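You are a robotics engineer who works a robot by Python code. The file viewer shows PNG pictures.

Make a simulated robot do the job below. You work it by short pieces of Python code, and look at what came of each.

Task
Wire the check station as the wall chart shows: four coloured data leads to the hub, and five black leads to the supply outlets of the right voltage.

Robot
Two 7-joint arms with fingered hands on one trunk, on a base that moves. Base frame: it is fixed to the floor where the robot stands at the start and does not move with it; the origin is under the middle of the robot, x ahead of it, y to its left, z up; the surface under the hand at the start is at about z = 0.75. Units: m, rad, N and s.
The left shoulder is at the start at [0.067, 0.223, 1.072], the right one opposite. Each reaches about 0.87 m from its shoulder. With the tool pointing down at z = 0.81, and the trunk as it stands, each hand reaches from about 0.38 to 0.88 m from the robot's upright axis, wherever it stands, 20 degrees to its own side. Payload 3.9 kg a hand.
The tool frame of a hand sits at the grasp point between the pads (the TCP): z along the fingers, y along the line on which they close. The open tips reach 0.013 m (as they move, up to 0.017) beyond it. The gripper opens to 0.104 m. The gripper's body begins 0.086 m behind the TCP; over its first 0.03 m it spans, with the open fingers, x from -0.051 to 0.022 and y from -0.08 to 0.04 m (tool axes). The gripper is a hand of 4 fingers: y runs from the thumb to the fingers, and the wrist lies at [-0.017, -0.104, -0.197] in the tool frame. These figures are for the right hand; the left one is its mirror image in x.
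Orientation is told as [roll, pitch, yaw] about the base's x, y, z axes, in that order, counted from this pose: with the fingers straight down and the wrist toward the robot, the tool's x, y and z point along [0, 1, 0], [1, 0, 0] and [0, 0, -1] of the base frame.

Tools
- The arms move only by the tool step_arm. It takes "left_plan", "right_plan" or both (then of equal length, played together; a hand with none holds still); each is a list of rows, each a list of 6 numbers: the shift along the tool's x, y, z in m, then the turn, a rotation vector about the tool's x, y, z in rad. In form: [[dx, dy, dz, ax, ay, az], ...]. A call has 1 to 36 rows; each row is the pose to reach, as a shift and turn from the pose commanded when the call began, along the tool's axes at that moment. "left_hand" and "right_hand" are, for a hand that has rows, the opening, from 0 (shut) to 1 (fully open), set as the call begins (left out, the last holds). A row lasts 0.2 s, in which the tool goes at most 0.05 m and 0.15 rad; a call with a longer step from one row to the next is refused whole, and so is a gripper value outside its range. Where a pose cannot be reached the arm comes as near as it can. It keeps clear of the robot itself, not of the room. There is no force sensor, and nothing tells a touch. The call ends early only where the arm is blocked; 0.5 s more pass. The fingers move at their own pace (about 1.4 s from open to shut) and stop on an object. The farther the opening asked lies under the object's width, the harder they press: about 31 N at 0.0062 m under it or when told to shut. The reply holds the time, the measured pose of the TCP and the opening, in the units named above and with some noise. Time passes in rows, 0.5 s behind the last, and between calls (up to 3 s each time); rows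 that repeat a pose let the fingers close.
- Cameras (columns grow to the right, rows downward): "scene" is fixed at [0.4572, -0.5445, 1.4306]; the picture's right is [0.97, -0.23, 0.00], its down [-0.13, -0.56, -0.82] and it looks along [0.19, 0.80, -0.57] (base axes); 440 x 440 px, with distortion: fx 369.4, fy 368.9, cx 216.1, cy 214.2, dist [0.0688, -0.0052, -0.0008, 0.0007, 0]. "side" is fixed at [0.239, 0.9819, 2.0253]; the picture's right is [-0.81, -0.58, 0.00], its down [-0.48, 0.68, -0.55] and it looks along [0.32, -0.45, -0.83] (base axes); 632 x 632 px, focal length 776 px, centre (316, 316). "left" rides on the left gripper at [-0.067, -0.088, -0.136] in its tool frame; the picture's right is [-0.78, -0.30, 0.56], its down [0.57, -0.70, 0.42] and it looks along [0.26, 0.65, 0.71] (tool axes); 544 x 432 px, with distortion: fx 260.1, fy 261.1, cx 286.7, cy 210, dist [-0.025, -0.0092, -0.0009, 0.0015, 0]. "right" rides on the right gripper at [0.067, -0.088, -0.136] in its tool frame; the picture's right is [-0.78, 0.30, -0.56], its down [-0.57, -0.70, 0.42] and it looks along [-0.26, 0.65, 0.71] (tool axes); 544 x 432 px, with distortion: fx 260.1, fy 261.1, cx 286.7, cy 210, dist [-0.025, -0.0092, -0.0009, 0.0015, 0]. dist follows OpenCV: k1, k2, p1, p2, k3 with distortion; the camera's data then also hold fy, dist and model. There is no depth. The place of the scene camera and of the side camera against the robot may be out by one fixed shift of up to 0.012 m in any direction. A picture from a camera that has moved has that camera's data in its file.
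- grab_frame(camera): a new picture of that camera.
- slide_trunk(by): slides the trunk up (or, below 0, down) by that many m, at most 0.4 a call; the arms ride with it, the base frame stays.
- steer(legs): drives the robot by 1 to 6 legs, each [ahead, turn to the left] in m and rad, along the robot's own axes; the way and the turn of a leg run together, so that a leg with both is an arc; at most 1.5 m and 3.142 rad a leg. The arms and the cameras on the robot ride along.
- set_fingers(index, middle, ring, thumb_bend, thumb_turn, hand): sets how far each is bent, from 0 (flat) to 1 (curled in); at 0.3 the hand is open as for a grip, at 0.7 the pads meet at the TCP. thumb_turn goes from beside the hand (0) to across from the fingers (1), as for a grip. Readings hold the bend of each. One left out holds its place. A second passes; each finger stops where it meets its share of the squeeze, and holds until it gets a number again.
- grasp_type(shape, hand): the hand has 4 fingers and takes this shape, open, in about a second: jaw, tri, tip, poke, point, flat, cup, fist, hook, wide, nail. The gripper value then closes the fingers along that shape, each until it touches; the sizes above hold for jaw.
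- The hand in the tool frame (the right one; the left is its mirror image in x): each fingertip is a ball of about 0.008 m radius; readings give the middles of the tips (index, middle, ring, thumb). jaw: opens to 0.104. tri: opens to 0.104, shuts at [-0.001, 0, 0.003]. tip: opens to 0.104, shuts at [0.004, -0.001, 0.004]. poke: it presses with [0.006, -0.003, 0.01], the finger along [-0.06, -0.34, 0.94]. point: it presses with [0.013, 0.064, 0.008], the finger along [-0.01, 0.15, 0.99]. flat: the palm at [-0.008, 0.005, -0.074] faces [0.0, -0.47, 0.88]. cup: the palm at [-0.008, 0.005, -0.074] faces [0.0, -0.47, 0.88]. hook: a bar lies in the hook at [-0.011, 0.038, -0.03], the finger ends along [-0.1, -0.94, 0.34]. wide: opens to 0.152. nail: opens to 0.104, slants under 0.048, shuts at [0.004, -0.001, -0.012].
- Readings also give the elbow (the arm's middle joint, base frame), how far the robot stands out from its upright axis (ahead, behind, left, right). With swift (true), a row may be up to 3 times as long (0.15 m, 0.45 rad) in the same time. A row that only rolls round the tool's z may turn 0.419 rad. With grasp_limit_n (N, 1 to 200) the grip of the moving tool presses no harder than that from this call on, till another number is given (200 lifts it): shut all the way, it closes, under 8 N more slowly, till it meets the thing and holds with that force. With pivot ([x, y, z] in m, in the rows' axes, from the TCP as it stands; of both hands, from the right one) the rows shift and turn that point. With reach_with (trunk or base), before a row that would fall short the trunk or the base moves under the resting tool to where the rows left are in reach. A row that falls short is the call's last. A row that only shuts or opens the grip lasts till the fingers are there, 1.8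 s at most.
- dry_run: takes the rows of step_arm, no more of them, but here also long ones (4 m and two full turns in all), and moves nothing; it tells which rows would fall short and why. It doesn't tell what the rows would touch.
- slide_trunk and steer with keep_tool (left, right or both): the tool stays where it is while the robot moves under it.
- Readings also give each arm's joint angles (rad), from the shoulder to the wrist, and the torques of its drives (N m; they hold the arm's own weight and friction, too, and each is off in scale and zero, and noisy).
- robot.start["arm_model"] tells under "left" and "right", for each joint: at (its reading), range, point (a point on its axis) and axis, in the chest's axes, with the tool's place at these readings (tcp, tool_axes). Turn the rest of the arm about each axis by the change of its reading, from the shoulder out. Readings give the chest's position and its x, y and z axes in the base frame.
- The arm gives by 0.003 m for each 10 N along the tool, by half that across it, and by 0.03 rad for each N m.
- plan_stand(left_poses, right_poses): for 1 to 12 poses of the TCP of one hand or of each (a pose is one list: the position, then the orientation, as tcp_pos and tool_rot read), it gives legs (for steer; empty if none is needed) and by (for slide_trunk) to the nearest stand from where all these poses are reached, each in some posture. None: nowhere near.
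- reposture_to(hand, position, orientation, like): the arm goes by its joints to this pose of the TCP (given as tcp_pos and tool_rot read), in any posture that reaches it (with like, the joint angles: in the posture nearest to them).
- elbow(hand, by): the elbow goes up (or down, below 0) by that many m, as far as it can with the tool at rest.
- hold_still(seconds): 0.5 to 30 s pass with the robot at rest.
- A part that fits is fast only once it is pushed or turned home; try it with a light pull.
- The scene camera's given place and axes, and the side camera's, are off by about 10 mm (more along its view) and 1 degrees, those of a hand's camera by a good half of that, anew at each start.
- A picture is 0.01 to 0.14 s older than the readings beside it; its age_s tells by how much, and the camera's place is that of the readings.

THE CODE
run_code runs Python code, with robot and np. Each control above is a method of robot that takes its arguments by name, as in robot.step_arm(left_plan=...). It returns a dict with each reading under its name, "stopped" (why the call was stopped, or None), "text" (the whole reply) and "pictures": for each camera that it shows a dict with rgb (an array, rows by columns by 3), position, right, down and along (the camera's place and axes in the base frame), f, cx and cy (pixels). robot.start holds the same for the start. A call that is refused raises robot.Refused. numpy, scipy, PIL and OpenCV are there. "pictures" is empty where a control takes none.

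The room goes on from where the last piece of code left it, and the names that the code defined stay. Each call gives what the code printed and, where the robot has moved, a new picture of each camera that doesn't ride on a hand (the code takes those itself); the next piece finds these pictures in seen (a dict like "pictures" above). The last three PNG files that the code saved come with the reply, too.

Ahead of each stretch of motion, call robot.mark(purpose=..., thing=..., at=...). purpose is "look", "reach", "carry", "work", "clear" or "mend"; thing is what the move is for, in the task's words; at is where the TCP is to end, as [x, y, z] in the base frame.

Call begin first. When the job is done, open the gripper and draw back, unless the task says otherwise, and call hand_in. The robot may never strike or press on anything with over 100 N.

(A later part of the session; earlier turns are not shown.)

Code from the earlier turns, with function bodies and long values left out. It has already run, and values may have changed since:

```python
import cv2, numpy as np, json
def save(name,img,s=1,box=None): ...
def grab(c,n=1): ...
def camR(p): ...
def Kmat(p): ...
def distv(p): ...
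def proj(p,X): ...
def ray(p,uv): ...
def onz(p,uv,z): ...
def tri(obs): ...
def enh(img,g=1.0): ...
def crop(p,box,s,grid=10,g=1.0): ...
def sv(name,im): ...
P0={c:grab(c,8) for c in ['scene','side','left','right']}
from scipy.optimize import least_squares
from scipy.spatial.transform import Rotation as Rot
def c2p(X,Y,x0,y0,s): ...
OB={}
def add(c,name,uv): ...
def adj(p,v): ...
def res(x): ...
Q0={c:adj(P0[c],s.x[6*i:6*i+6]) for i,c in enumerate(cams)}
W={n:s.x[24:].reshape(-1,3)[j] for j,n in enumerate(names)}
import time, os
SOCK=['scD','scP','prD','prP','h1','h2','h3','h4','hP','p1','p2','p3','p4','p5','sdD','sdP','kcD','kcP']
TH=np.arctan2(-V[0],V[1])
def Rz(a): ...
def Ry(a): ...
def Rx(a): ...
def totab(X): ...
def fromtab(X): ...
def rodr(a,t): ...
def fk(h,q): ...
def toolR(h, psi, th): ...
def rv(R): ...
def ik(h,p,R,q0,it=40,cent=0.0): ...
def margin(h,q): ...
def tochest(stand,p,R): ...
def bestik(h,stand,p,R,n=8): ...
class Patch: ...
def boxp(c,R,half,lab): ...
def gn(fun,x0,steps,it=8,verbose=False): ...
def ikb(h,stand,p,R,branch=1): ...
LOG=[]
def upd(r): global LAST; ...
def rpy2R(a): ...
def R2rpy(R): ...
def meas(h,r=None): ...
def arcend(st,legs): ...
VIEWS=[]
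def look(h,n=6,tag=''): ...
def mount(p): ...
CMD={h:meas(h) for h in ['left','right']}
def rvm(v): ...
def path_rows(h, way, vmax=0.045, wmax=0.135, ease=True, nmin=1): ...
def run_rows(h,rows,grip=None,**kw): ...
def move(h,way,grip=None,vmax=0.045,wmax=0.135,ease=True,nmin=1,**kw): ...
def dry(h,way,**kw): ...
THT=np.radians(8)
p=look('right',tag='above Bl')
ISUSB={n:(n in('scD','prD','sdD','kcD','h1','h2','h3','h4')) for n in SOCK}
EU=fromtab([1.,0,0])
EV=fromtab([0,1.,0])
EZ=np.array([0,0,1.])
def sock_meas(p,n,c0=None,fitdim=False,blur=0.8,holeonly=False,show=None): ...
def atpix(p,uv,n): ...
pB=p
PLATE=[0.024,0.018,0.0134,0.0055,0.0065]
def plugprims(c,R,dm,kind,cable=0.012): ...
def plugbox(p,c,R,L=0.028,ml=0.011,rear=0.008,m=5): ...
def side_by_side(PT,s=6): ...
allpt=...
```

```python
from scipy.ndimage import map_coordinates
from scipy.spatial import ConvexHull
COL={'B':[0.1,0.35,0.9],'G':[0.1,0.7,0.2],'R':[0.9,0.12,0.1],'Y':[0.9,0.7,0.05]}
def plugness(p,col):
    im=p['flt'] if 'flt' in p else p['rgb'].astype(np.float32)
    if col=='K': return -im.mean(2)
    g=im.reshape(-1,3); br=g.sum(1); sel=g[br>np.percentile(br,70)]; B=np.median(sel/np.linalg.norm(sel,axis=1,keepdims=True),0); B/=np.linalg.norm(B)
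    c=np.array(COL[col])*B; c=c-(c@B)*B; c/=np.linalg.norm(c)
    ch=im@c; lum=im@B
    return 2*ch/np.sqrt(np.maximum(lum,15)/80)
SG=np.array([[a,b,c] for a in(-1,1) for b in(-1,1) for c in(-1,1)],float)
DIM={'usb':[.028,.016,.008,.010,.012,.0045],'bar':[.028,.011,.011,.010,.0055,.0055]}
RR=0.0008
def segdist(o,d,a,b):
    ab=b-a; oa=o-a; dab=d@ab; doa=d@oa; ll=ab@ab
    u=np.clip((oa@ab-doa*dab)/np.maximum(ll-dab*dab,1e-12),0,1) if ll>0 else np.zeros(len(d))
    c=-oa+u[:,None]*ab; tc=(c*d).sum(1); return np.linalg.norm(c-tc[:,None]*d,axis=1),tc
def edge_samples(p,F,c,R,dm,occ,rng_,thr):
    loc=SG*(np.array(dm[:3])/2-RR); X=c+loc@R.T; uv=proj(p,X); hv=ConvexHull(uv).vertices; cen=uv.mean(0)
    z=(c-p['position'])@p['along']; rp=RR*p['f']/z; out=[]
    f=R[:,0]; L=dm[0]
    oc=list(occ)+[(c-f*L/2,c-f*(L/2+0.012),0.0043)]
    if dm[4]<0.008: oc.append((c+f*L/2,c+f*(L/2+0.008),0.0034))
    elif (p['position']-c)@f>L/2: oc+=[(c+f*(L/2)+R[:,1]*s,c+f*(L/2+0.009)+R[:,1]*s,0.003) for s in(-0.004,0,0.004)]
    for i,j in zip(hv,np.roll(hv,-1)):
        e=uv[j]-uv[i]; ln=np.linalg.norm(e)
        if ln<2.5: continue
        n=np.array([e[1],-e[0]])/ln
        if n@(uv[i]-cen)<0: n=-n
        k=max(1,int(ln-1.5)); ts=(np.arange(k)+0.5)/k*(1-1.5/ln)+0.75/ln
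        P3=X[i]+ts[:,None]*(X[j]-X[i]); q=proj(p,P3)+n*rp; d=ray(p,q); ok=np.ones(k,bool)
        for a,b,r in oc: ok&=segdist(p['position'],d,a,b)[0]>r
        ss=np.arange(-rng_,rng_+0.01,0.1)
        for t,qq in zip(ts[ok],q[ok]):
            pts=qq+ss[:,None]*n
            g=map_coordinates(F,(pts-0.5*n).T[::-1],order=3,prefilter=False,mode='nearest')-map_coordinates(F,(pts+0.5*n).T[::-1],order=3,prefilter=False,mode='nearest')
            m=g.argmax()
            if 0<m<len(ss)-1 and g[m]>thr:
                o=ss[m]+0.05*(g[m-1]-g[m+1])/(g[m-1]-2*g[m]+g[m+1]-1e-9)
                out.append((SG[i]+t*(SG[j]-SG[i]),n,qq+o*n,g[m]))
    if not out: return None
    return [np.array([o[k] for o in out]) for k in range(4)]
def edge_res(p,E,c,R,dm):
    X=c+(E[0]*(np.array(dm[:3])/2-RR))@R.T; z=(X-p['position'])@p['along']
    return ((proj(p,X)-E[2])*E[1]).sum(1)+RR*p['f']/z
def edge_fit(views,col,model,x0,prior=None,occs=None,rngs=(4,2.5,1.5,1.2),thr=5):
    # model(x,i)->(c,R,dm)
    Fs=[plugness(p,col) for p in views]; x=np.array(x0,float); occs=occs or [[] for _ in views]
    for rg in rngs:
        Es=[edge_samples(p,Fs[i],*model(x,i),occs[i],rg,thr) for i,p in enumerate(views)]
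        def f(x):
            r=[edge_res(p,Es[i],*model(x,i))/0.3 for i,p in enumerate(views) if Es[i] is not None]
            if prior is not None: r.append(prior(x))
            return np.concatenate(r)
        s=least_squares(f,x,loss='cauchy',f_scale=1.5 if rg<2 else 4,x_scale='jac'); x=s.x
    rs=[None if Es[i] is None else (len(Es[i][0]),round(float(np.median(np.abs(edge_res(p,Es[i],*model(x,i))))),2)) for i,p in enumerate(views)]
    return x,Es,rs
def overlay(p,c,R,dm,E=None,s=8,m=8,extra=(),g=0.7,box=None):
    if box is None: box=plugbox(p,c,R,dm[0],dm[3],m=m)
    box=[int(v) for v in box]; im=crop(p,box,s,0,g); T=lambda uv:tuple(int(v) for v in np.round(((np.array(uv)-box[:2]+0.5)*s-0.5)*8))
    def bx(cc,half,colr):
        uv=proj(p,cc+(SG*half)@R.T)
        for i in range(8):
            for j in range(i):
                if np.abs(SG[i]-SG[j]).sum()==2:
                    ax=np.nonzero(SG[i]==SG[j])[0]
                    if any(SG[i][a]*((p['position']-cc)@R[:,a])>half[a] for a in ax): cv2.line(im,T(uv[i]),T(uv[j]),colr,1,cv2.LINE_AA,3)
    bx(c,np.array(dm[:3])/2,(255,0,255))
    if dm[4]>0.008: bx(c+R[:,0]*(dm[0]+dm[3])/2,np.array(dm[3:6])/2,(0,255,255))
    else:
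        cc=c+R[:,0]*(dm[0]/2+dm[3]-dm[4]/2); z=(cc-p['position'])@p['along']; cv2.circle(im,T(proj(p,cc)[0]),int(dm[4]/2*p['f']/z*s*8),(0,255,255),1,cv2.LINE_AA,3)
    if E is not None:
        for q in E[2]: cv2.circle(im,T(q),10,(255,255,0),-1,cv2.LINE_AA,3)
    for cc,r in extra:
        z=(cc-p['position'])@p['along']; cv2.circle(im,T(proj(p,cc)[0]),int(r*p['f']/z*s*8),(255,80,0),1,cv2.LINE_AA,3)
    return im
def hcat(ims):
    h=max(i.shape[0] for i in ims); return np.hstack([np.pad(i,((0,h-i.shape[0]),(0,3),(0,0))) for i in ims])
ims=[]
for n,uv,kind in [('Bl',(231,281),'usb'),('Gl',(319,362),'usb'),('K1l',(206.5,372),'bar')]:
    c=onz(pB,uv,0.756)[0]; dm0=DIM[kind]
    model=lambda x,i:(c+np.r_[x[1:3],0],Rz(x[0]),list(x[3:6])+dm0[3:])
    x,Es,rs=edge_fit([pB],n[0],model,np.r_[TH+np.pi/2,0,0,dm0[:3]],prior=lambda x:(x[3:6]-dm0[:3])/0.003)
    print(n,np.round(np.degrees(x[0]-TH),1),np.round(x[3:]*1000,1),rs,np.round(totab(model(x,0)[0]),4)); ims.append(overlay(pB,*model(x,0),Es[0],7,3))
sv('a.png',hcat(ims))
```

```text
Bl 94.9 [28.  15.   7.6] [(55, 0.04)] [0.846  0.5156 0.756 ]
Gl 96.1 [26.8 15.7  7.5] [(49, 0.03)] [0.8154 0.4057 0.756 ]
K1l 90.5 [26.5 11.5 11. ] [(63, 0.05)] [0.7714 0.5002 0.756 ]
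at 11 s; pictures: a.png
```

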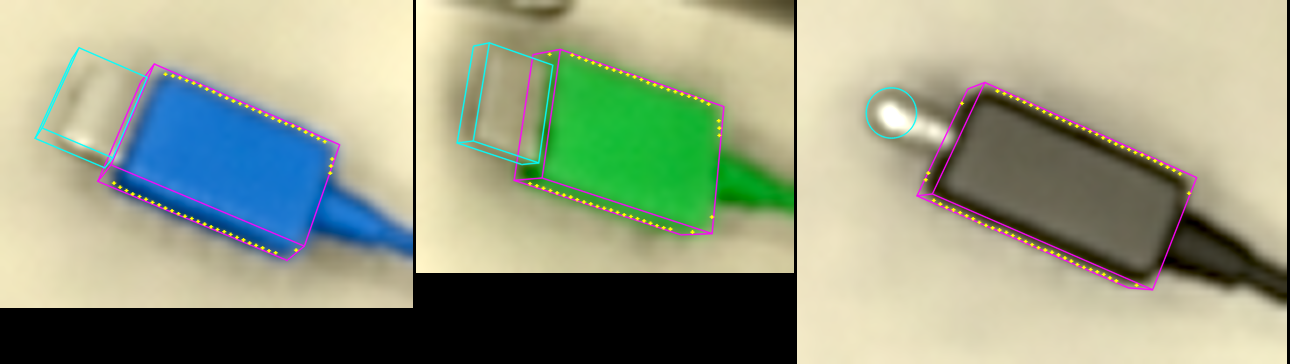

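```python
DIM={'usb':[.0262,.016,.008,.010,.012,.0045],'bar':[.026,.0112,.011,.010,.0055,.0055]}; RR=0.0012
for c in ['scene','side']:
    p=P0[c]; p['hand']=None; p['cam']=c; p['obs']={n:(OB[n][c],0.4) for n in OB if c in OB[n]}
for c in ['left','right']: P0[c]['obs']={n:(OB[n][c],0.4) for n in OB if c in OB[n]}
for p in VIEWS: p.setdefault('obs',{})
def kindof(n): return 'bar' if n[0]=='K' else 'usb'
ZT=0.751
def plug_on_table(p,n,c0,psi0,occ=(),zt=None,rngs=(4,2.5,1.5,1.2),fixyaw=False):
    dm=DIM[kindof(n)]; z=(ZT if zt is None else zt)+dm[2]/2
    model=lambda x,i:(np.r_[x[1:3],z],Rz(x[0]),dm)
    x,Es,rs=edge_fit([p],n[0],model,np.r_[psi0,c0[:2]],prior=lambda x:(x-np.r_[psi0,c0[:2]])/[0.01 if fixyaw else 0.3,0.01,0.01],occs=[list(occ)],rngs=rngs)
    return model(x,0)[0],x[0],Es[0],rs[0]
PSI={n:TH+(np.pi/2 if n[-1]=='l' else -np.pi/2) for n in W if n[-1] in 'lr' and n[0] in 'BGRYK'}
PSI['Bl']+=np.radians(5); PSI['Gl']+=np.radians(6); PSI['Br']-=np.radians(-0)
# refine socket observations
for p in [P0['left'],P0['right'],P0['scene']]:
    for n in list(p['obs']):
        if n in SOCK and (p is not P0['scene'] or n in('kcD','kcP','p5','p4')) and (p is P0['scene'] or n[0] in 'hp' and n[:2]!='pr'):
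            m=sock_meas(p,n,atpix(p,p['obs'][n][0],n))
            if m is not None and m[2]<0.12: p['obs'][n]=(m[0],0.15)
pB['obs']={'scD':(np.array([233.29,171.24]),0.1),'scP':(np.array([271.70,194.05]),0.1)}
pA=VIEWS[4]; print(pA['tag'])
for p,lst in [(pB,[('Bl',(231,281)),('Gl',(319,362)),('K1l',(206.5,372)),('K2l',(143,423))]),(pA,[('Bl',(332,375)),('K1l',(311,402)),('K2l',(290,402))])]:
    for n,uv in lst:
        c,psi,E,rs=plug_on_table(p,n,onz(p,uv,0.756)[0],PSI[n]); print(n,np.round(totab(c),4),np.round(np.degrees(psi-TH),1),rs)
        p['obs'][n]=(proj(p,c)[0],0.15 if n!='K2l' else 0.4)
for n,uv in [('scP',(366,350)),('prD',(383.5,388)),('prP',(394,410))]:
    m=sock_meas(pA,n,atpix(pA,uv,n),holeonly=n[:2]=='pr'); print(n,m[:3]); pA['obs'][n]=(m[0],0.25)
MOUNT={'left':np.zeros(6),'right':np.zeros(6)}
def corr(p,m,d=np.zeros(6)):
    # m: mount correction in camera axes ; d: view noise in base axes
    q=dict(p); Rc=camR(p).T
    Rn=rvm(d[3:])@Rc@rvm(m[3:]); q['position']=p['position']+Rc@m[:3]+d[:3]
    q['right'],q['down'],q['along']=Rn.T; return q
FIX={'scene':np.zeros(6),'side':np.zeros(6)}
def bundle(verbose=True):
    global TH,ZT,EU,EV
    vs=[p for p in VIEWS if len(p['obs'])>=1]; allv=vs+[P0['scene'],P0['side']]
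    cnt={}
    for p in allv:
        for n in p['obs']: cnt[n]=cnt.get(n,0)+1
    pts=[n for n in cnt if n not in SOCK and cnt[n]>=2]
    tb=np.array([totab(W[n]) for n in SOCK])
    x0=np.r_[MOUNT['left'],MOUNT['right'],FIX['scene'],FIX['side'],TH,tb[:,0].mean(),tb[:,2].mean(),ZT,tb[:,1],np.ravel([W[n][:2] for n in pts]),np.ravel([p.get('d',np.zeros(6)) for p in vs])]
    i1=28+18; i2=i1+2*len(pts)
    def world(x):
        th,U,Z,zt=x[24:28]; D={n:Rz(th)@np.array([U,x[28+i],Z]) for i,n in enumerate(SOCK)}
        for i,n in enumerate(pts): D[n]=np.r_[x[i1+2*i:i1+2*i+2],zt+(0 if n[0]=='T' else DIM[kindof(n)][2]/2)]
        return D
    def cam(x,k):
        p=allv[k]
        if p['hand'] is None: return corr(p,x[12:18] if p['cam']=='scene' else x[18:24])
        return corr(p,x[0:6] if p['hand']=='left' else x[6:12],x[i2+6*k:i2+6*k+6])
    ns=[[n for n in p['obs'] if n in SOCK or n in pts] for p in allv]
    UV=[np.array([p['obs'][n][0] for n in ns[k]]).reshape(-1,2) for k,p in enumerate(allv)]; SI=[np.array([p['obs'][n][1] for n in ns[k]])[:,None] for k,p in enumerate(allv)]
    sm=np.r_[[0.005]*3,[0.008]*3]; sf=np.r_[[0.012]*3,[0.015]*3]; sd=np.r_[[0.0007]*3,[0.001]*3]
    def f(x):
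        D=world(x); r=[x[:24]/np.r_[sm,sm,sf,sf],x[i2:]/np.tile(sd,len(vs))]
        v=x[28:46]; r.append(np.r_[np.diff(v[4:9],2),np.diff(v[9:14],2),(v[4]-v[8])-(v[9]-v[13]),np.diff([v[0]-v[1],v[2]-v[3],v[14]-v[15],v[16]-v[17]])]/0.0001)
        for k in range(len(allv)):
            if ns[k]: r.append(((proj(cam(x,k),[D[n] for n in ns[k]])-UV[k])/SI[k]).ravel())
        return np.concatenate(r)
    from scipy.sparse import lil_matrix
    r0=f(x0); Sp=np.zeros((len(r0),len(x0)),bool); Sp[:,:i2]=True; Sp[24:24+6*len(vs),i2:]=np.eye(6*len(vs),dtype=bool); o=24+6*len(vs)+10
    for k in range(len(vs)): Sp[o:o+2*len(ns[k]),i2+6*k:i2+6*k+6]=True; o+=2*len(ns[k])
    def jac(x):
        r=f(x); J=np.zeros(Sp.shape); e=1e-6
        for i in range(i2): xx=x.copy(); xx[i]+=e; J[:,i]=(f(xx)-r)/e
        for j in range(6):
            xx=x.copy(); xx[i2+j::6]+=e; J[:,i2+j::6]=((f(xx)-r)/e)[:,None]*Sp[:,i2+j::6]
        return J
    s=least_squares(f,x0,jac=jac,loss='soft_l1',f_scale=2,x_scale='jac',max_nfev=12); x=s.x
    sdv=np.sqrt(np.diag(np.linalg.inv(s.jac.T@s.jac)))
    MOUNT['left'],MOUNT['right'],FIX['scene'],FIX['side']=x[:24].reshape(4,6).copy()
    W.update(world(x)); TH=x[24]; ZT=x[27]; EU=fromtab([1.,0,0]); EV=fromtab([0,1.,0])
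    for k,p in enumerate(vs): p['d']=x[i2+6*k:i2+6*k+6].copy()
    if verbose:
        print('mount L',np.round(x[:6]*1e3,1),'sd',np.round(sdv[:6]*1e3,1)); print('mount R',np.round(x[6:12]*1e3,1),'sd',np.round(sdv[6:12]*1e3,1))
        print('TH %.3f U %.4f Z %.4f ZT %.4f'%(np.degrees(TH),*x[25:28]),'sd',np.round(sdv[24:28]*1e3,1),'pitch',np.round((x[32]-x[36])/4*1e3,2),np.round((x[28]-x[29])*1e3,2),'chi',np.round(np.sqrt(np.mean(s.fun**2)),2),'view noise',np.round(np.std(x[i2:].reshape(-1,6),0)*1e3,2))
        D=world(x)
        for k,p in enumerate(allv):
            if ns[k]:
                e=proj(cam(x,k),[D[n] for n in ns[k]])-UV[k]; bad=[(n,np.round(e[i],1)) for i,n in enumerate(ns[k]) if np.linalg.norm(e[i])>3.5*SI[k][i,0]]
                if bad: print('  outliers',p.get('id',p.get('cam')),bad)
def cal(p):
    return corr(p,FIX[p['cam']]) if p.get('hand') is None else corr(p,MOUNT[p['hand']],p.get('d',np.zeros(6)))
t=time.time(); bundle(); print(time.time()-t)
for n in ['Bl','Gl','K1l','h4','scD','scP']: print(n,np.round(totab(W[n]),4))
```

```text
standA nail
Bl [0.8466 0.5145 0.755 ] 95.2 (48, 0.36)
Gl [0.8157 0.4048 0.755 ] 96.0 (46, 0.06)
K1l [0.7714 0.5006 0.7565] 90.4 (57, 0.32)
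K2l [0.7286 0.526  0.7565] 91.3 (44, 0.15)
Bl [0.8493 0.5168 0.755 ] 88.3 (19, 0.41)
K1l [0.773  0.5017 0.7565] 90.1 (25, 0.24)
K2l [0.73   0.5276 0.7565] 90.2 (27, 0.21)
scP (array([366.091804  , 349.77673483]), array([0.4872517 , 0.51908718]), np.float64(0.02907080835562393))
prD (array([383.2032233 , 388.16769475]), array([-0.4227677 , -1.06667687]), np.float64(0.030968407779292034))
prP (array([392.94585757, 409.68813433]), array([ 0.40003917, -2.55269011]), np.float64(0.028561509040977744))
mount L [  0.   -1.2   3.5 -14.7   0.   -0.3] sd [2.9 3.5 3.4 6.1 4.2 2.7]
mount R [ 0.  -0.1 -0.5  0.5 -0.2  1.6] sd [3.  3.  3.4 3.7 2.9 2.3]
TH 12.902 U 0.9360 Z 0.7909 ZT 0.7505 sd [3.3 3.6 4.1 4. ] pitch 31.07 48.12 chi 2.83 view noise [0.15 0.28 0.89 0.79 0.46 0.46]
  outliers 0 [('K1l', array([ 0.8, -1.9]))]
  outliers 1 [('prD', array([-0.2, -1.4])), ('prP', array([-0.7, -1.3])), ('h1', array([-0.5, -1.1])), ('h2', array([-0.3, -0.9])), ('h3', array([-0.1, -0.7])), ('h4', array([-0. , -0.6])), ('p4', array([0.5, 0.3])), ('p5', array([0.5, 0.3])), ('Rr', array([-1.1,  1.9])), ('K3r', array([-0.7,  1.4])), ('K4r', array([-1.2,  1.5])), ('K5r', array([-1.2,  1.4]))]
  outliers 4 [('scP', array([-0.8,  1.6])), ('prD', array([-1. ,  1.6])), ('prP', array([-1. ,  2.1]))]
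  outliers 5 [('scD', array([-0.9,  0.4])), ('scP', array([-0. ,  1.5])), ('Bl', array([ 0. , -1.9])), ('K1l', array([-0.7, -0.4]))]
  outliers scene [('prD', array([-2.3, -0.3])), ('prP', array([-2.1,  0. ])), ('h1', array([-1.5,  0.6])), ('h2', array([-1.7,  0.2])), ('h3', array([-1.7,  0.3])), ('h4', array([-1.7,  0.2])), ('hP', array([-1.6,  0.1])), ('p4', array([-0.6, -0.1])), ('kcD', array([ 0.5, -0.6])), ('scD', array([-2.7,  0.3])), ('scP', array([-2.4,  0.1])), ('kcP', array([ 0.7, -0.7])), ('Yr', array([0.3, 1.9])), ('Rr', array([0.8, 1.4])), ('K5r', array([-0. ,  1.4])), ('Tnr', array([0.6, 1.3]))]
  outliers side [('prD', array([ 2.2, -1.3])), ('prP', array([ 1.8, -1.3])), ('h1', array([ 1.6, -1. ])), ('h2', array([ 1.6, -1. ])), ('h3', array([ 1.6, -1.1])), ('h4', array([ 1.4, -0.9])), ('p1', array([ 1.3, -2.1])), ('p2', array([ 1.2, -1. ])), ('p5', array([0.7, 2.2])), ('scD', array([ 2.8, -1.5])), ('scP', array([ 2.8, -1.3])), ('Bl', array([-0.6, -2.7])), ('Gl', array([-0.6, -2.7])), ('K1l', array([-0.4, -2.6])), ('K2l', array([-0.4, -3.6]))]
1.1850214004516602
Bl [0.8485 0.5156 0.7545]
Gl [0.816  0.4043 0.7545]
K1l [0.7714 0.5015 0.756 ]
h4 [0.936  0.2041 0.7909]
scD [0.936  0.5687 0.7909]
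scP [0.936  0.5206 0.7909]
at 11 s; pictures: none, as the robot has not moved
```

```python
import inspect,types
_ls=least_squares
def least_squares(f,x0,jac=None,loss='linear',f_scale=1,**kw):
    if not (callable(jac) and kw.get('x_scale')=='jac'):
        if jac is not None: kw['jac']=jac
        return _ls(f,x0,loss=loss,f_scale=f_scale,**kw)
    x=np.array(x0,float)
    for it in range(10):
        r=f(x); J=jac(x); w=np.ones(len(r)) if it==0 else (1+(r/f_scale)**2)**-0.25
        dx=-np.linalg.lstsq(J*w[:,None],r*w,rcond=None)[0]; x=x+dx
        if it>1 and np.abs(dx).max()<1e-5: break
    return types.SimpleNamespace(x=x,fun=f(x),jac=J*w[:,None])
bundle()
for n in ['Bl','Gl','K1l','h4','scD','scP']: print(n,np.round(totab(W[n]),4))
q=cal(pB); ims=[]
for RR in (0.0005,0.0012,0.002):
  for n in ['Bl','Gl','K1l','K2l']:
    c=W[n]; dm0=DIM[kindof(n)]
    model=lambda x,i:(c+np.r_[x[1:3],0],Rz(x[0]),list(x[3:6])+dm0[3:])
    x,Es,rs=edge_fit([q],n[0],model,np.r_[PSI[n],0,0,dm0[:3]],prior=lambda x:(x[3:6]-dm0[:3])/0.003)
    print(RR,n,np.round(np.degrees(x[0]-TH),1),np.round(x[3:]*1000,1),rs,np.round(totab(model(x,0)[0]),4))
RR=0.0012
```

```text
mount L [ 4.2 -0.5  6.9 -9.4 -5.7 -5.2] sd [2.6 2.9 3.2 4.7 3.5 2.2]
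mount R [ 1.2  1.1 -6.4  2.6  0.5 10.6] sd [2.7 2.4 3.2 2.8 1.9 1.8]
TH 12.843 U 0.9372 Z 0.7921 ZT 0.7530 sd [2.5 2.9 4.  3.9] pitch 30.93 47.91 chi 0.71 view noise [0.12 0.1  0.18 0.23 0.02 0.11]
  outliers side [('p1', array([ 0.2, -1.6])), ('p4', array([-0. ,  1.5])), ('p5', array([-0.1,  2.8]))]
Bl [0.8437 0.5161 0.757 ]
Gl [0.8114 0.4055 0.757 ]
K1l [0.7673 0.5023 0.7585]
h4 [0.9372 0.2047 0.7921]
scD [0.9372 0.5695 0.7921]
scP [0.9372 0.5216 0.7921]
0.0005 Bl 94.4 [26.2 15.1  7.6] [(52, 0.03)] [0.8435 0.5159 0.757 ]
0.0005 Gl 95.7 [26.7 15.7  7.6] [(53, 0.03)] [0.8114 0.4058 0.757 ]
0.0005 K1l 90.2 [26.5 11.4 11.2] [(64, 0.05)] [0.7673 0.5021 0.7585]
0.0005 K2l 90.4 [26.2 11.3 11. ] [(49, 0.06)] [0.7241 0.5284 0.7585]
0.0012 Bl 94.5 [26.2 15.5  7.8] [(47, 0.03)] [0.8436 0.5158 0.757 ]
0.0012 Gl 95.7 [27.2 16.1  7.7] [(48, 0.03)] [0.8114 0.4058 0.757 ]
0.0012 K1l 90.2 [27.  11.7 11. ] [(60, 0.04)] [0.7673 0.5021 0.7585]
0.0012 K2l 90.4 [26.1 11.7 11. ] [(45, 0.05)] [0.7241 0.5284 0.7585]
0.002 Bl 94.5 [26.2 16.1  8. ] [(42, 0.03)] [0.8436 0.5156 0.757 ]
0.002 Gl 95.7 [26.2 16.5  8.1] [(39, 0.03)] [0.8115 0.405  0.757 ]
0.002 K1l 58.1 [26.  11.2 11. ] [None] [0.7465 0.1134 0.7585]
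0.002 K2l 88.1 [26.  11.2 11. ] [None] [0.7241 0.4581 0.7585]
at 11 s; pictures: none, as the robot has not moved
```

```python
DIM={'usb':[.0262,.0158,.0079,.010,.012,.0045],'bar':[.0262,.0115,.011,.010,.0055,.0055]}; RR=0.0012
def nominal(h):
    ms=[mount(p) for p in VIEWS if p['hand']==h]; 
    t=np.mean([m[0] for m in ms]+[np.array([0.067 if h=='right' else -0.067,-0.088,-0.136])]*4,0)
    Rm=Rot.from_matrix([m[1] for m in ms]).mean().as_matrix(); return t,Rm
def toolcam(p,m=None,nom=None):
    t,Rm=nom or nominal(p['hand']); q=dict(p); q['position']=t; q['right'],q['down'],q['along']=Rm
    return corr(q,MOUNT[p['hand']] if m is None else m)
def circle_fit(p,uv,r0,angs,rg=2.5):
    F=plugness(p,'K'); c=np.array(uv,float); r=r0
    for it in range(3):
        pts=[]
        for a in np.radians(angs):
            n=np.array([np.cos(a),np.sin(a)]); ss=np.arange(-rg,rg,0.1); P=c+(r+ss)[:,None]*n
            g=map_coordinates(F,(P-0.5*n).T[::-1],order=3,prefilter=False)-map_coordinates(F,(P+0.5*n).T[::-1],order=3,prefilter=False)
            if g.max()>4: pts.append(P[g.argmax()])
        pts=np.array(pts); s=_ls(lambda x:np.r_[np.linalg.norm(pts-x[:2],axis=1)-x[2],(x[2]-r0)*0.5],np.r_[c,r],loss='cauchy',f_scale=0.3); c=s.x[:2]; r=s.x[2]
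    return c,r,np.median(np.abs(s.fun))
pJ=VIEWS[2]
for p,k,uv,r0,angs in [(pB,0,(300.5,225),10.7,np.r_[-10:90:8,175:200:8]),(pB,3,(294.5,286),13,np.r_[175:350:8]),(pJ,0,(299,197),8.5,np.r_[70:230:8]),(pJ,1,(320,211),9,np.r_[30:200:8]),(pA,0,(299,197),8.5,np.r_[50:230:8])]:
    c,r,e=circle_fit(p,uv,r0,angs); tc=toolcam(p); z=(p['tips'][k]-tc['position'])@tc['along']
    print(p['tag'],k,np.round(c,2),'r mm',round(r*z/260.5*1e3,2),round(e,2),'pred',np.round(proj(tc,p['tips'][k])[0],2),'nominal',np.round(proj(toolcam(p,np.zeros(6)),p['tips'][k])[0],2))
    p.setdefault('tipobs',{})[k]=c
```

```text
above Bl 0 [300.97 225.17] r mm 7.52 0.17 pred [298.56 222.25] nominal [300.71 223.7 ]
above Bl 3 [294.21 286.56] r mm 8.16 0.11 pred [291.11 284.75] nominal [292.63 289.08]
standA 0 [298.67 196.61] r mm 7.15 0.1 pred [296.11 194.41] nominal [298.15 194.66]
standA 1 [319.62 212.22] r mm 7.5 0.08 pred [315.78 208.91] nominal [318.16 209.77]
standA nail 0 [298.4  197.64] r mm 7.1 0.09 pred [295.31 194.87] nominal [297.32 195.12]
at 11 s; pictures: none, as the robot has not moved
```

```python
def bundle(verbose=True,maxv=60):
    global TH,ZT,EU,EV
    vs=[p for p in VIEWS if len(p['obs'])>=1]; allv=vs+[P0['scene'],P0['side']]
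    cnt={}
    for p in allv:
        for n in p['obs']: cnt[n]=cnt.get(n,0)+1
    pts=[n for n in cnt if n not in SOCK and cnt[n]>=2]
    tb=np.array([totab(W[n]) for n in SOCK])
    x0=np.r_[MOUNT['left'],MOUNT['right'],FIX['scene'],FIX['side'],TH,tb[:,0].mean(),tb[:,2].mean(),ZT,tb[:,1],np.ravel([W[n][:2] for n in pts]),np.ravel([p.get('d',np.zeros(6)) for p in vs])]
    i1=28+18; i2=i1+2*len(pts); NOM={h:nominal(h) for h in MOUNT}
    def world(x):
        th,U,Z,zt=x[24:28]; Rt=Rz(th); D={n:Rt@np.array([U,x[28+i],Z]) for i,n in enumerate(SOCK)}
        for i,n in enumerate(pts): D[n]=np.r_[x[i1+2*i:i1+2*i+2],zt+(0 if n[0]=='T' else DIM[kindof(n)][2]/2)]
        return D
    def cam(x,k):
        p=allv[k]
        if p['hand'] is None: return corr(p,x[12:18] if p['cam']=='scene' else x[18:24])
        return corr(p,x[0:6] if p['hand']=='left' else x[6:12],x[i2+6*k:i2+6*k+6])
    ns=[[n for n in p['obs'] if n in SOCK or n in pts] for p in allv]
    UV=[np.array([p['obs'][n][0] for n in ns[k]]).reshape(-1,2) for k,p in enumerate(allv)]; SI=[np.array([p['obs'][n][1] for n in ns[k]])[:,None] for k,p in enumerate(allv)]
    sm=np.r_[[0.005]*3,[0.008]*3]; sf=np.r_[[0.012]*3,[0.015]*3]; sd=np.r_[[0.0007]*3,[0.001]*3]
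    TO={h:[(p['tips'][k],uv) for p in VIEWS if p['hand']==h for k,uv in p.get('tipobs',{}).items()] for h in MOUNT}
    def f(x):
        D=world(x); r=[x[:24]/np.r_[sm,sm,sf,sf],x[i2:]/np.tile(sd,len(vs))]
        v=x[28:46]; r.append(np.r_[np.diff(v[4:9],2),np.diff(v[9:14],2),(v[4]-v[8])-(v[9]-v[13]),np.diff([v[0]-v[1],v[2]-v[3],v[14]-v[15],v[16]-v[17]])]/0.0001)
        for k in range(len(allv)):
            if ns[k]: r.append(((proj(cam(x,k),[D[n] for n in ns[k]])-UV[k])/SI[k]).ravel())
        for h,m in (('left',x[:6]),('right',x[6:12])):
            if TO[h]: r.append(((proj(toolcam(P0[h],m,NOM[h]),[t[0] for t in TO[h]])-np.array([t[1] for t in TO[h]]))/0.7).ravel())
        return np.concatenate(r)
    r0=f(x0); Sp=np.zeros((len(r0),len(x0)),bool); Sp[:,:i2]=True; Sp[24:24+6*len(vs),i2:]=np.eye(6*len(vs),dtype=bool); o=24+6*len(vs)+10
    for k in range(len(vs)): Sp[o:o+2*len(ns[k]),i2+6*k:i2+6*k+6]=True; o+=2*len(ns[k])
    def jac(x):
        r=f(x); J=np.zeros(Sp.shape); e=1e-6
        for i in range(i2): xx=x.copy(); xx[i]+=e; J[:,i]=(f(xx)-r)/e
        for j in range(6):
            xx=x.copy(); xx[i2+j::6]+=e; J[:,i2+j::6]=((f(xx)-r)/e)[:,None]*Sp[:,i2+j::6]
        return J
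    s=least_squares(f,x0,jac=jac,loss='soft_l1',f_scale=2,x_scale='jac'); x=s.x
    sdv=np.sqrt(np.diag(np.linalg.inv(s.jac.T@s.jac)))
    MOUNT['left'],MOUNT['right'],FIX['scene'],FIX['side']=x[:24].reshape(4,6).copy()
    W.update(world(x)); TH=x[24]; ZT=x[27]; EU=fromtab([1.,0,0]); EV=fromtab([0,1.,0])
    for k,p in enumerate(vs): p['d']=x[i2+6*k:i2+6*k+6].copy()
    if verbose:
        print('mount L',np.round(x[:6]*1e3,1),'sd',np.round(sdv[:6]*1e3,1)); print('mount R',np.round(x[6:12]*1e3,1),'sd',np.round(sdv[6:12]*1e3,1))
        print('TH %.3f U %.4f Z %.4f ZT %.4f'%(np.degrees(TH),*x[25:28]),'sd',np.round(sdv[24:28]*1e3,1),'pitch',np.round((x[32]-x[36])/4*1e3,2),np.round((x[28]-x[29])*1e3,2),'chi',np.round(np.sqrt(np.mean(s.fun**2)),2),'view noise',np.round(np.std(x[i2:].reshape(-1,6),0)*1e3,2))
        D=world(x)
        for k,p in enumerate(allv):
            if ns[k]:
                e=proj(cam(x,k),[D[n] for n in ns[k]])-UV[k]; bad=[(n,np.round(e[i],1)) for i,n in enumerate(ns[k]) if np.linalg.norm(e[i])>4*SI[k][i,0]]
                if bad: print('  outliers',p.get('id',p.get('cam')),bad)
for n in ['p1','p4','p5']: del P0['side']['obs'][n]
del pB['tipobs'][3]
for p,lst in [(pB,['Bl','Gl','K1l','K2l']),(pA,['Bl','K1l','K2l'])]:
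    q=cal(p)
    for n in lst:
        c,psi,E,rs=plug_on_table(q,n,W[n],PSI[n]); print(n,np.round(totab(c),4),np.round(np.degrees(psi-TH),1),rs)
        p['obs'][n]=(proj(q,c)[0],0.15 if n!='K2l' else 0.3)
        if p is pB: PSI[n]=psi
bundle()
for n in ['Bl','Gl','K1l','h4','scD','scP']: print(n,np.round(totab(W[n]),4))
print(proj(toolcam(pB),pB['tips'][[0,3]]))
```

```text
Bl [0.8436 0.5158 0.7569] 94.5 (46, 0.14)
Gl [0.8115 0.4053 0.7569] 95.6 (46, 0.15)
K1l [0.7673 0.5024 0.7585] 90.2 (57, 0.18)
K2l [0.7241 0.5284 0.7585] 90.8 (44, 0.11)
Bl [0.8438 0.5166 0.7569] 88.5 (19, 0.39)
K1l [0.7672 0.502  0.7585] 89.6 (25, 0.3)
K2l [0.7245 0.5281 0.7585] 89.6 (27, 0.28)
mount L [  3.7  -0.    8.9 -11.   -7.3  -6.9] sd [2.3 2.6 2.6 4.4 3.2 1.8]
mount R [-1.  -0.9 -4.9  3.7  0.4  9. ] sd [0.5 0.5 2.3 2.2 1.9 1.4]
TH 12.964 U 0.9402 Z 0.7904 ZT 0.7512 sd [1.8 2.1 2.4 2.4] pitch 30.94 48.0 chi 0.52 view noise [0.29 0.17 0.08 0.23 0.21 0.21]
Bl [0.8464 0.5169 0.7551]
Gl [0.8142 0.4061 0.7551]
K1l [0.7699 0.5033 0.7567]
h4 [0.9402 0.2053 0.7904]
scD [0.9402 0.5705 0.7904]
scP [0.9402 0.5225 0.7904]
[[301.79340421 225.44240966]
 [294.73418212 289.05329809]]
at 11 s; pictures: none, as the robot has not moved
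```

```python
SGN={'right':1,'left':-1}
GR={'nail':dict(m=np.array([0.0036,-0.0006,-0.0127]),yaw=np.radians(15))}
def gpose(h,pt,psi,th,g):
    m=g['m']*[SGN[h],1,1]; R=toolR(h,psi,th)@Rz(SGN[h]*g['yaw']); return np.array(pt)-R@m,R
def fdir(psi): return np.array([np.cos(psi),np.sin(psi),0])
def resync(h):
    # commanded pose estimate drawn toward the measured one
    pm,Rm=meas(h); CMD[h]=(pm,Rm)
def best_tool(p):
    # tool pose from the calibrated camera pose of a view
    q=cal(p); tc=toolcam(p); R=camR(q).T@camR(tc); return q['position']-R@tc['position'],R
tp,tR=best_tool(pB); tm,tRm=meas('right'); print(np.round((tp-tm)*1e3,1),np.round(rv(tR@tRm.T),4))
CMD['right']=((tp+tm)/2,tRm)
pt=W['Bl']-0.005*fdir(PSI['Bl']); pt[2]=ZT+0.024
G=gpose('right',pt,PSI['Bl'],THT,GR['nail'])
for n in ['h4','scD']:
    r=robot.dry_run(right_plan=path_rows('right',[G,(G[0]+[0,0,0.06],G[1]),gpose('right',W[n]-0.08*EU,TH,THT,GR['nail']),gpose('right',W[n]-0.015*EU,TH,THT,GR['nail'])],0.1,0.3)); print(n,r['text'][:300])
```

```text
[-1.1  0.   1.3] [ 0.0021 -0.0004  0.0012]
h4 every row is in reach
right fingertips at the last pose, as now bent (base frame): [[0.86, 0.387, 0.789], [0.837, 0.41, 0.821], [0.817, 0.415, 0.827], [0.852, 0.431, 0.791]]
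scD every row is in reach
right fingertips at the last pose, as now bent (base frame): [[0.777, 0.743, 0.791], [0.754, 0.766, 0.823], [0.734, 0.771, 0.828], [0.77, 0.787, 0.792]]
at 11 s; pictures: scene, side
```

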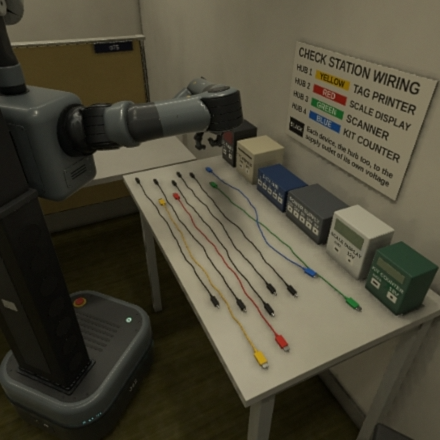

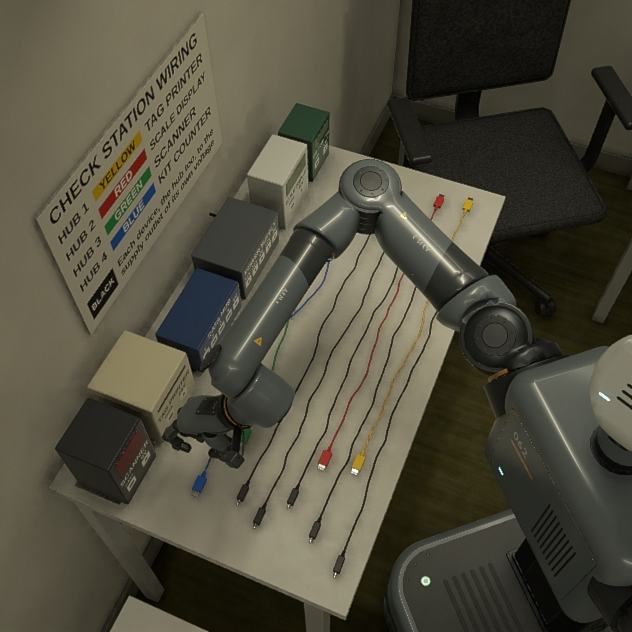

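```python
robot.mark(purpose='reach',thing='left plug of the blue data lead',at=[float(v) for v in G[0]-[0,0,0.015]])
r=move('right',[G],vmax=0.03)
p=pC=look('right',tag='pre Bl'); p['obs']={}
def finger_occ(p,q=None,grow=0.0012,shape='nail'):
    tp,tR=best_tool(p) if q is None else tool_from(q,p); T=p['tips']; out=[]
    for k,r_,sy in((0,0.0075,1),(3,0.0085,-1)):
        d=np.array([0,sy*0.9,-0.42]) if shape=='nail' else np.array([0,sy*0.45,-0.9])
        out.append((tp+tR@T[k],tp+tR@(T[k]+0.008*d),r_+grow)); out.append((tp+tR@(T[k]+0.018*d),tp+tR@(T[k]+0.03*d),r_+0.003+grow))
    return out
def tool_from(q,p):
    tc=toolcam(p); R=camR(q).T@camR(tc); return q['position']-R@tc['position'],R
q=cal(p); ims=[]
for n in ['Bl','K1l']:
    c,psi,E,rs=plug_on_table(q,n,W[n],PSI[n],finger_occ(p)); print(n,np.round(totab(c-W[n])*1e3,1),np.round(np.degrees(psi-TH),1),rs); p['obs'][n]=(proj(q,c)[0],0.15)
    ims.append(overlay(q,c,Rz(psi),DIM[kindof(n)],E,6,12,[(o[0],o[2]) for o in finger_occ(p,grow=0)[::2]]))
for n in ['scD','scP']:
    m=sock_meas(q,n); print(n,m[:3]); p['obs'][n]=(m[0],0.1)
sv('a.png',crop(p,(0,0,544,432),2,40,0.7)); sv('b.png',hcat(ims))
```

```text
right rows 5 t 12.2 tab [0.8457 0.5117 0.7619] err mm [-0.9  1.7 -0.2] rot err [0.002 0.002 0.003] w 0.0283 margin 0.62 chest z 1.069
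Bl [ 0.6 -1.   0. ] 94.9 (54, 0.09)
K1l [ 0.7 -0.3  0. ] 89.9 (88, 0.37)
scD (array([257.32359379, 110.98810113]), array([-0.80584105,  0.3397902 ]), np.float64(0.048134682064296656))
scP (array([312.22205274, 138.7360786 ]), array([-0.53834935,  0.41121382]), np.float64(0.05027325984972716))
at 12 s; pictures: scene, side, a.png, b.png
```

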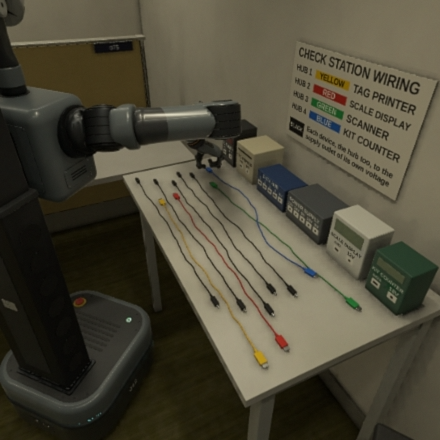

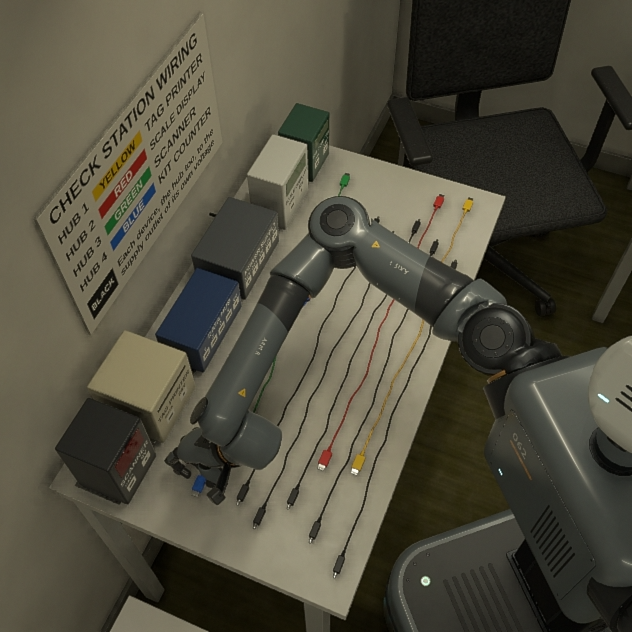

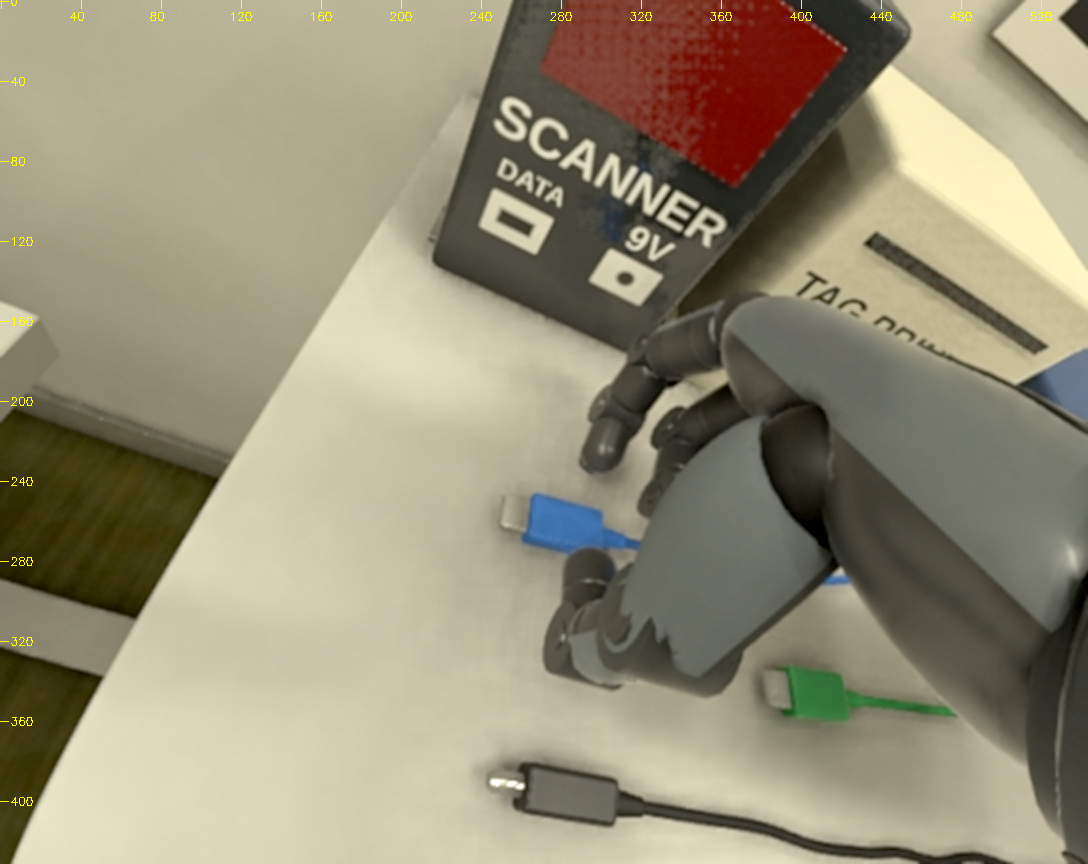

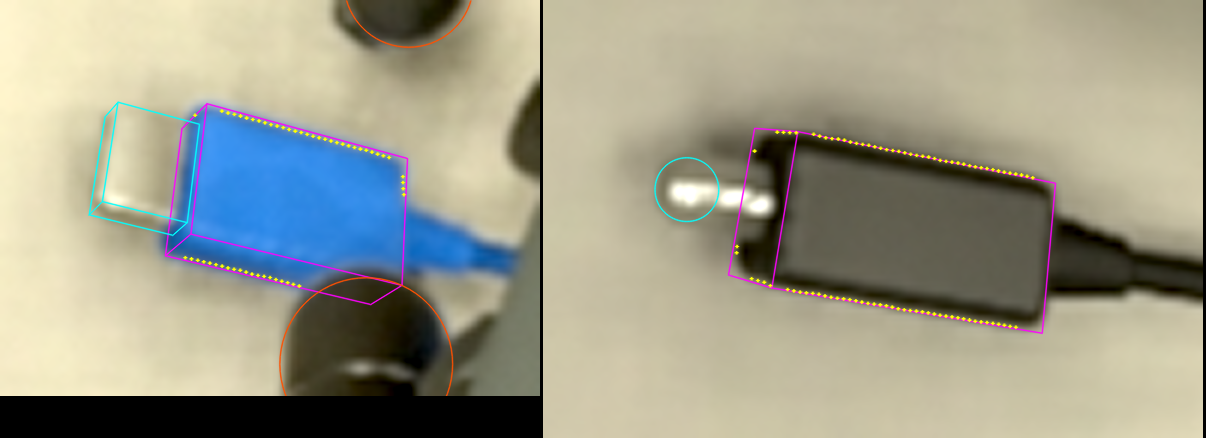

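```python
bundle()
def rel_move_to(h,view,pose):
    # shift the commanded pose by what the view says is missing
    tp,tR=best_tool(view); dR=pose[1]@tR.T; return (CMD[h][0]+pose[0]-tp,dR@CMD[h][1])
c,psi,E,rs=plug_on_table(cal(pC),'Bl',W['Bl'],PSI['Bl'],finger_occ(pC))
pt=c-0.005*fdir(psi); pt[2]=ZT+0.0085
G2=rel_move_to('right',pC,gpose('right',pt,psi,THT,GR['nail'])); print(np.round(totab(G2[0]-CMD['right'][0])*1e3,1))
robot.mark(purpose='reach',thing='left plug of the blue data lead',at=[float(v) for v in G2[0]])
r=move('right',[G2],vmax=0.008)
print(r['right_fingertips'],r['right_joint torques'])
pD=look('right',4,tag='down Bl'); pD['obs']={}
for n in ['scD','scP']:
    m=sock_meas(cal(pD),n); print(n,m[1:3]); pD['obs'][n]=(m[0],0.1)
r=run_rows('right',[[0.]*6],grip=0,grasp_limit_n=5)
print(r['right_fingertips'],r['right_bend'],r['right_joint torques'])
pE=look('right',6,tag='pinch Bl'); pE['obs']={}
sv('a.png',hcat([crop(v,(240,205,340,305),6,0,0.6) for v in (pD,pE)]))
```

```text
mount L [  4.2  -0.3   9.4 -11.   -7.3  -6.6] sd [2.2 2.6 2.5 4.4 3.2 1.8]
mount R [-1.1 -1.  -4.3  2.8  0.7  9.2] sd [0.5 0.5 2.1 2.1 1.7 1.3]
TH 12.934 U 0.9406 Z 0.7897 ZT 0.7504 sd [1.8 1.7 1.9 1.9] pitch 30.95 47.98 chi 0.54 view noise [0.31 0.14 0.11 0.17 0.31 0.34]
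[  1.6  -2.3 -16.6]
right rows 4 t 13.5 tab [0.8477 0.5089 0.7459] err mm [-0.3  0.7  0.4] rot err [ 0.006  0.002 -0.002] w 0.0283 margin 0.59 chest z 1.069
[[0.0083, 0.0217, -0.0122], [-0.0117, -0.0034, -0.0463], [-0.03, -0.0064, -0.0536], [-0.0004, -0.0229, -0.0129]] [13.84, 5.88, 8.34, -0.08, 0.01, 0.07, 0.06]
scD (array([-0.00643263, -1.03858375]), np.float64(0.05851340073563779))
scP (array([-0.05864881, -0.92611373]), np.float64(0.0618134626113766))
right rows 1 t 15.0 tab [0.8477 0.509  0.7457] err mm [-0.2  0.8  0.2] rot err [ 0.007 -0.003 -0.001] w 0.0131 margin 0.59 chest z 1.069
[[0.008, 0.0114, -0.0118], [-0.0104, -0.0031, -0.0503], [-0.0309, -0.0075, -0.0582], [0.0014, -0.0166, -0.0146]] [0.74, 0.96, 0.99, 0.5, 1.0] [13.58, 6.26, 8.62, -0.09, -0.03, 0.11, -0.03]
at 15 s; pictures: scene, side, a.png
```

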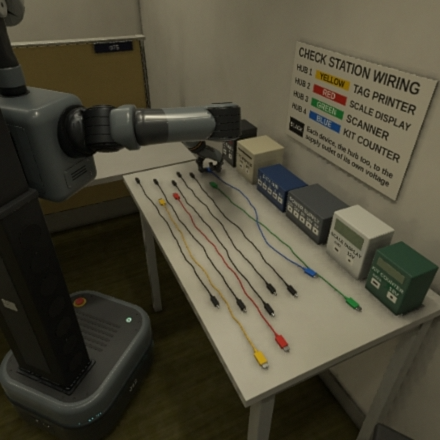

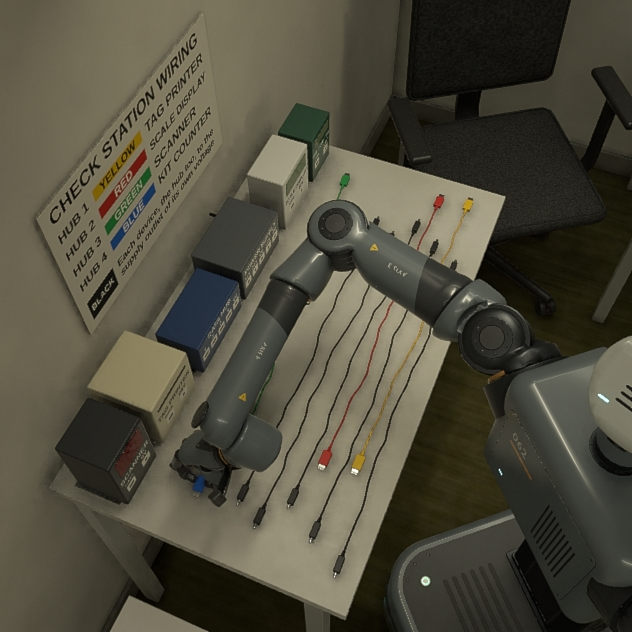

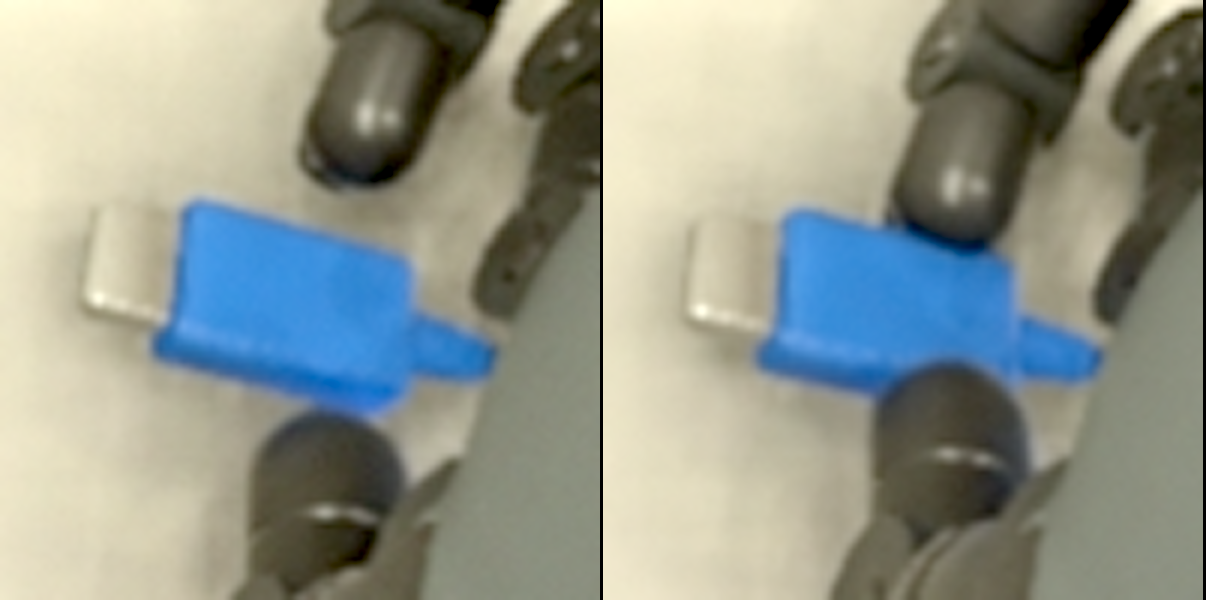

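```python
for l in LOG[-4:]: print(l['right_joint torques'],l['right_joint angles'],l['right_tcp_pos'],l['chest position'])
for v in (pD,pE):
    for n in ['scD','scP']:
        m=sock_meas(cal(v),n); v['obs'][n]=(m[0],0.1)
    q=cal(v); c,psi,E,rs=plug_on_table(q,'K1l',W['K1l'],PSI['K1l'],finger_occ(v)); v['obs']['K1l']=(proj(q,c)[0],0.15)
q=cal(pD); c,psi,E,rs=plug_on_table(q,'Bl',W['Bl'],PSI['Bl'],finger_occ(pD)); pD['obs']['Bl']=(proj(q,c)[0],0.15)
bundle()
ims=[]
for v in (pC,pD,pE):
    q=cal(v); c,psi,E,rs=plug_on_table(q,'Bl',W['Bl'],PSI['Bl'],finger_occ(v)); tp,tR=best_tool(v); Rp=Rz(psi)
    print(v['tag'],np.round(np.degrees(psi-TH),1),rs,'tcp z',round(tp[2],4),'tips in plug frame',np.round((tp+v['tips'][[0,3]]@tR.T-c)@Rp*1e3,1).tolist())
    ims.append(overlay(q,c,Rp,DIM['usb'],E,7,12,[(o[0],o[2]) for o in finger_occ(v,grow=0)[::2]],box=(245,210,325,300)))
sv('a.png',hcat(ims[1:]))
```

```text
[12.35, 5.77, 8.67, -1.45, -0.09, -0.03, 0.11] [1.154, 1.623, -1.19, 2.053, -2.1, 1.239, -1.499] [0.7062, 0.6716, 0.8522] [0.154, 0.411, 1.0715]
[13.11, 6.72, 8.61, 0.26, -0.11, 0.14, 0.06] [1.108, 1.4, -1.312, 1.897, -2.246, 1.274, -1.246] [0.7093, 0.6884, 0.7619] [0.1537, 0.4104, 1.069]
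[13.84, 5.88, 8.34, -0.08, 0.01, 0.07, 0.06] [1.084, 1.384, -1.325, 1.88, -2.276, 1.25, -1.232] [0.7123, 0.6857, 0.7459] [0.1537, 0.4103, 1.069]
[13.58, 6.26, 8.62, -0.09, -0.03, 0.11, -0.03] [1.084, 1.384, -1.325, 1.88, -2.276, 1.25, -1.232] [0.7123, 0.6858, 0.7457] [0.1538, 0.4103, 1.069]
mount L [  4.7  -0.4   9.9 -11.2  -7.2  -6.5] sd [2.2 2.6 2.4 4.4 3.2 1.8]
mount R [-0.9 -1.4 -3.6  1.5 -0.2  9.4] sd [0.4 0.5 1.9 2.  1.5 1.2]
TH 12.919 U 0.9410 Z 0.7887 ZT 0.7493 sd [1.8 1.5 1.7 1.7] pitch 30.96 48.01 chi 0.55 view noise [0.3  0.16 0.36 0.26 0.28 0.3 ]
pre Bl 95.0 (55, 0.13) tcp z 0.7619 tips in plug frame [[-3.6, -20.9, 21.1], [-0.3, 24.4, 22.2]]
down Bl 92.4 (69, 0.26) tcp z 0.746 tips in plug frame [[-5.4, -22.9, 5.1], [-4.2, 22.5, 6.2]]
pinch Bl 96.7 (30, 0.26) tcp z 0.7459 tips in plug frame [[-4.1, -13.1, 4.9], [-2.6, 15.6, 7.8]]
at 15 s; pictures: a.png
```

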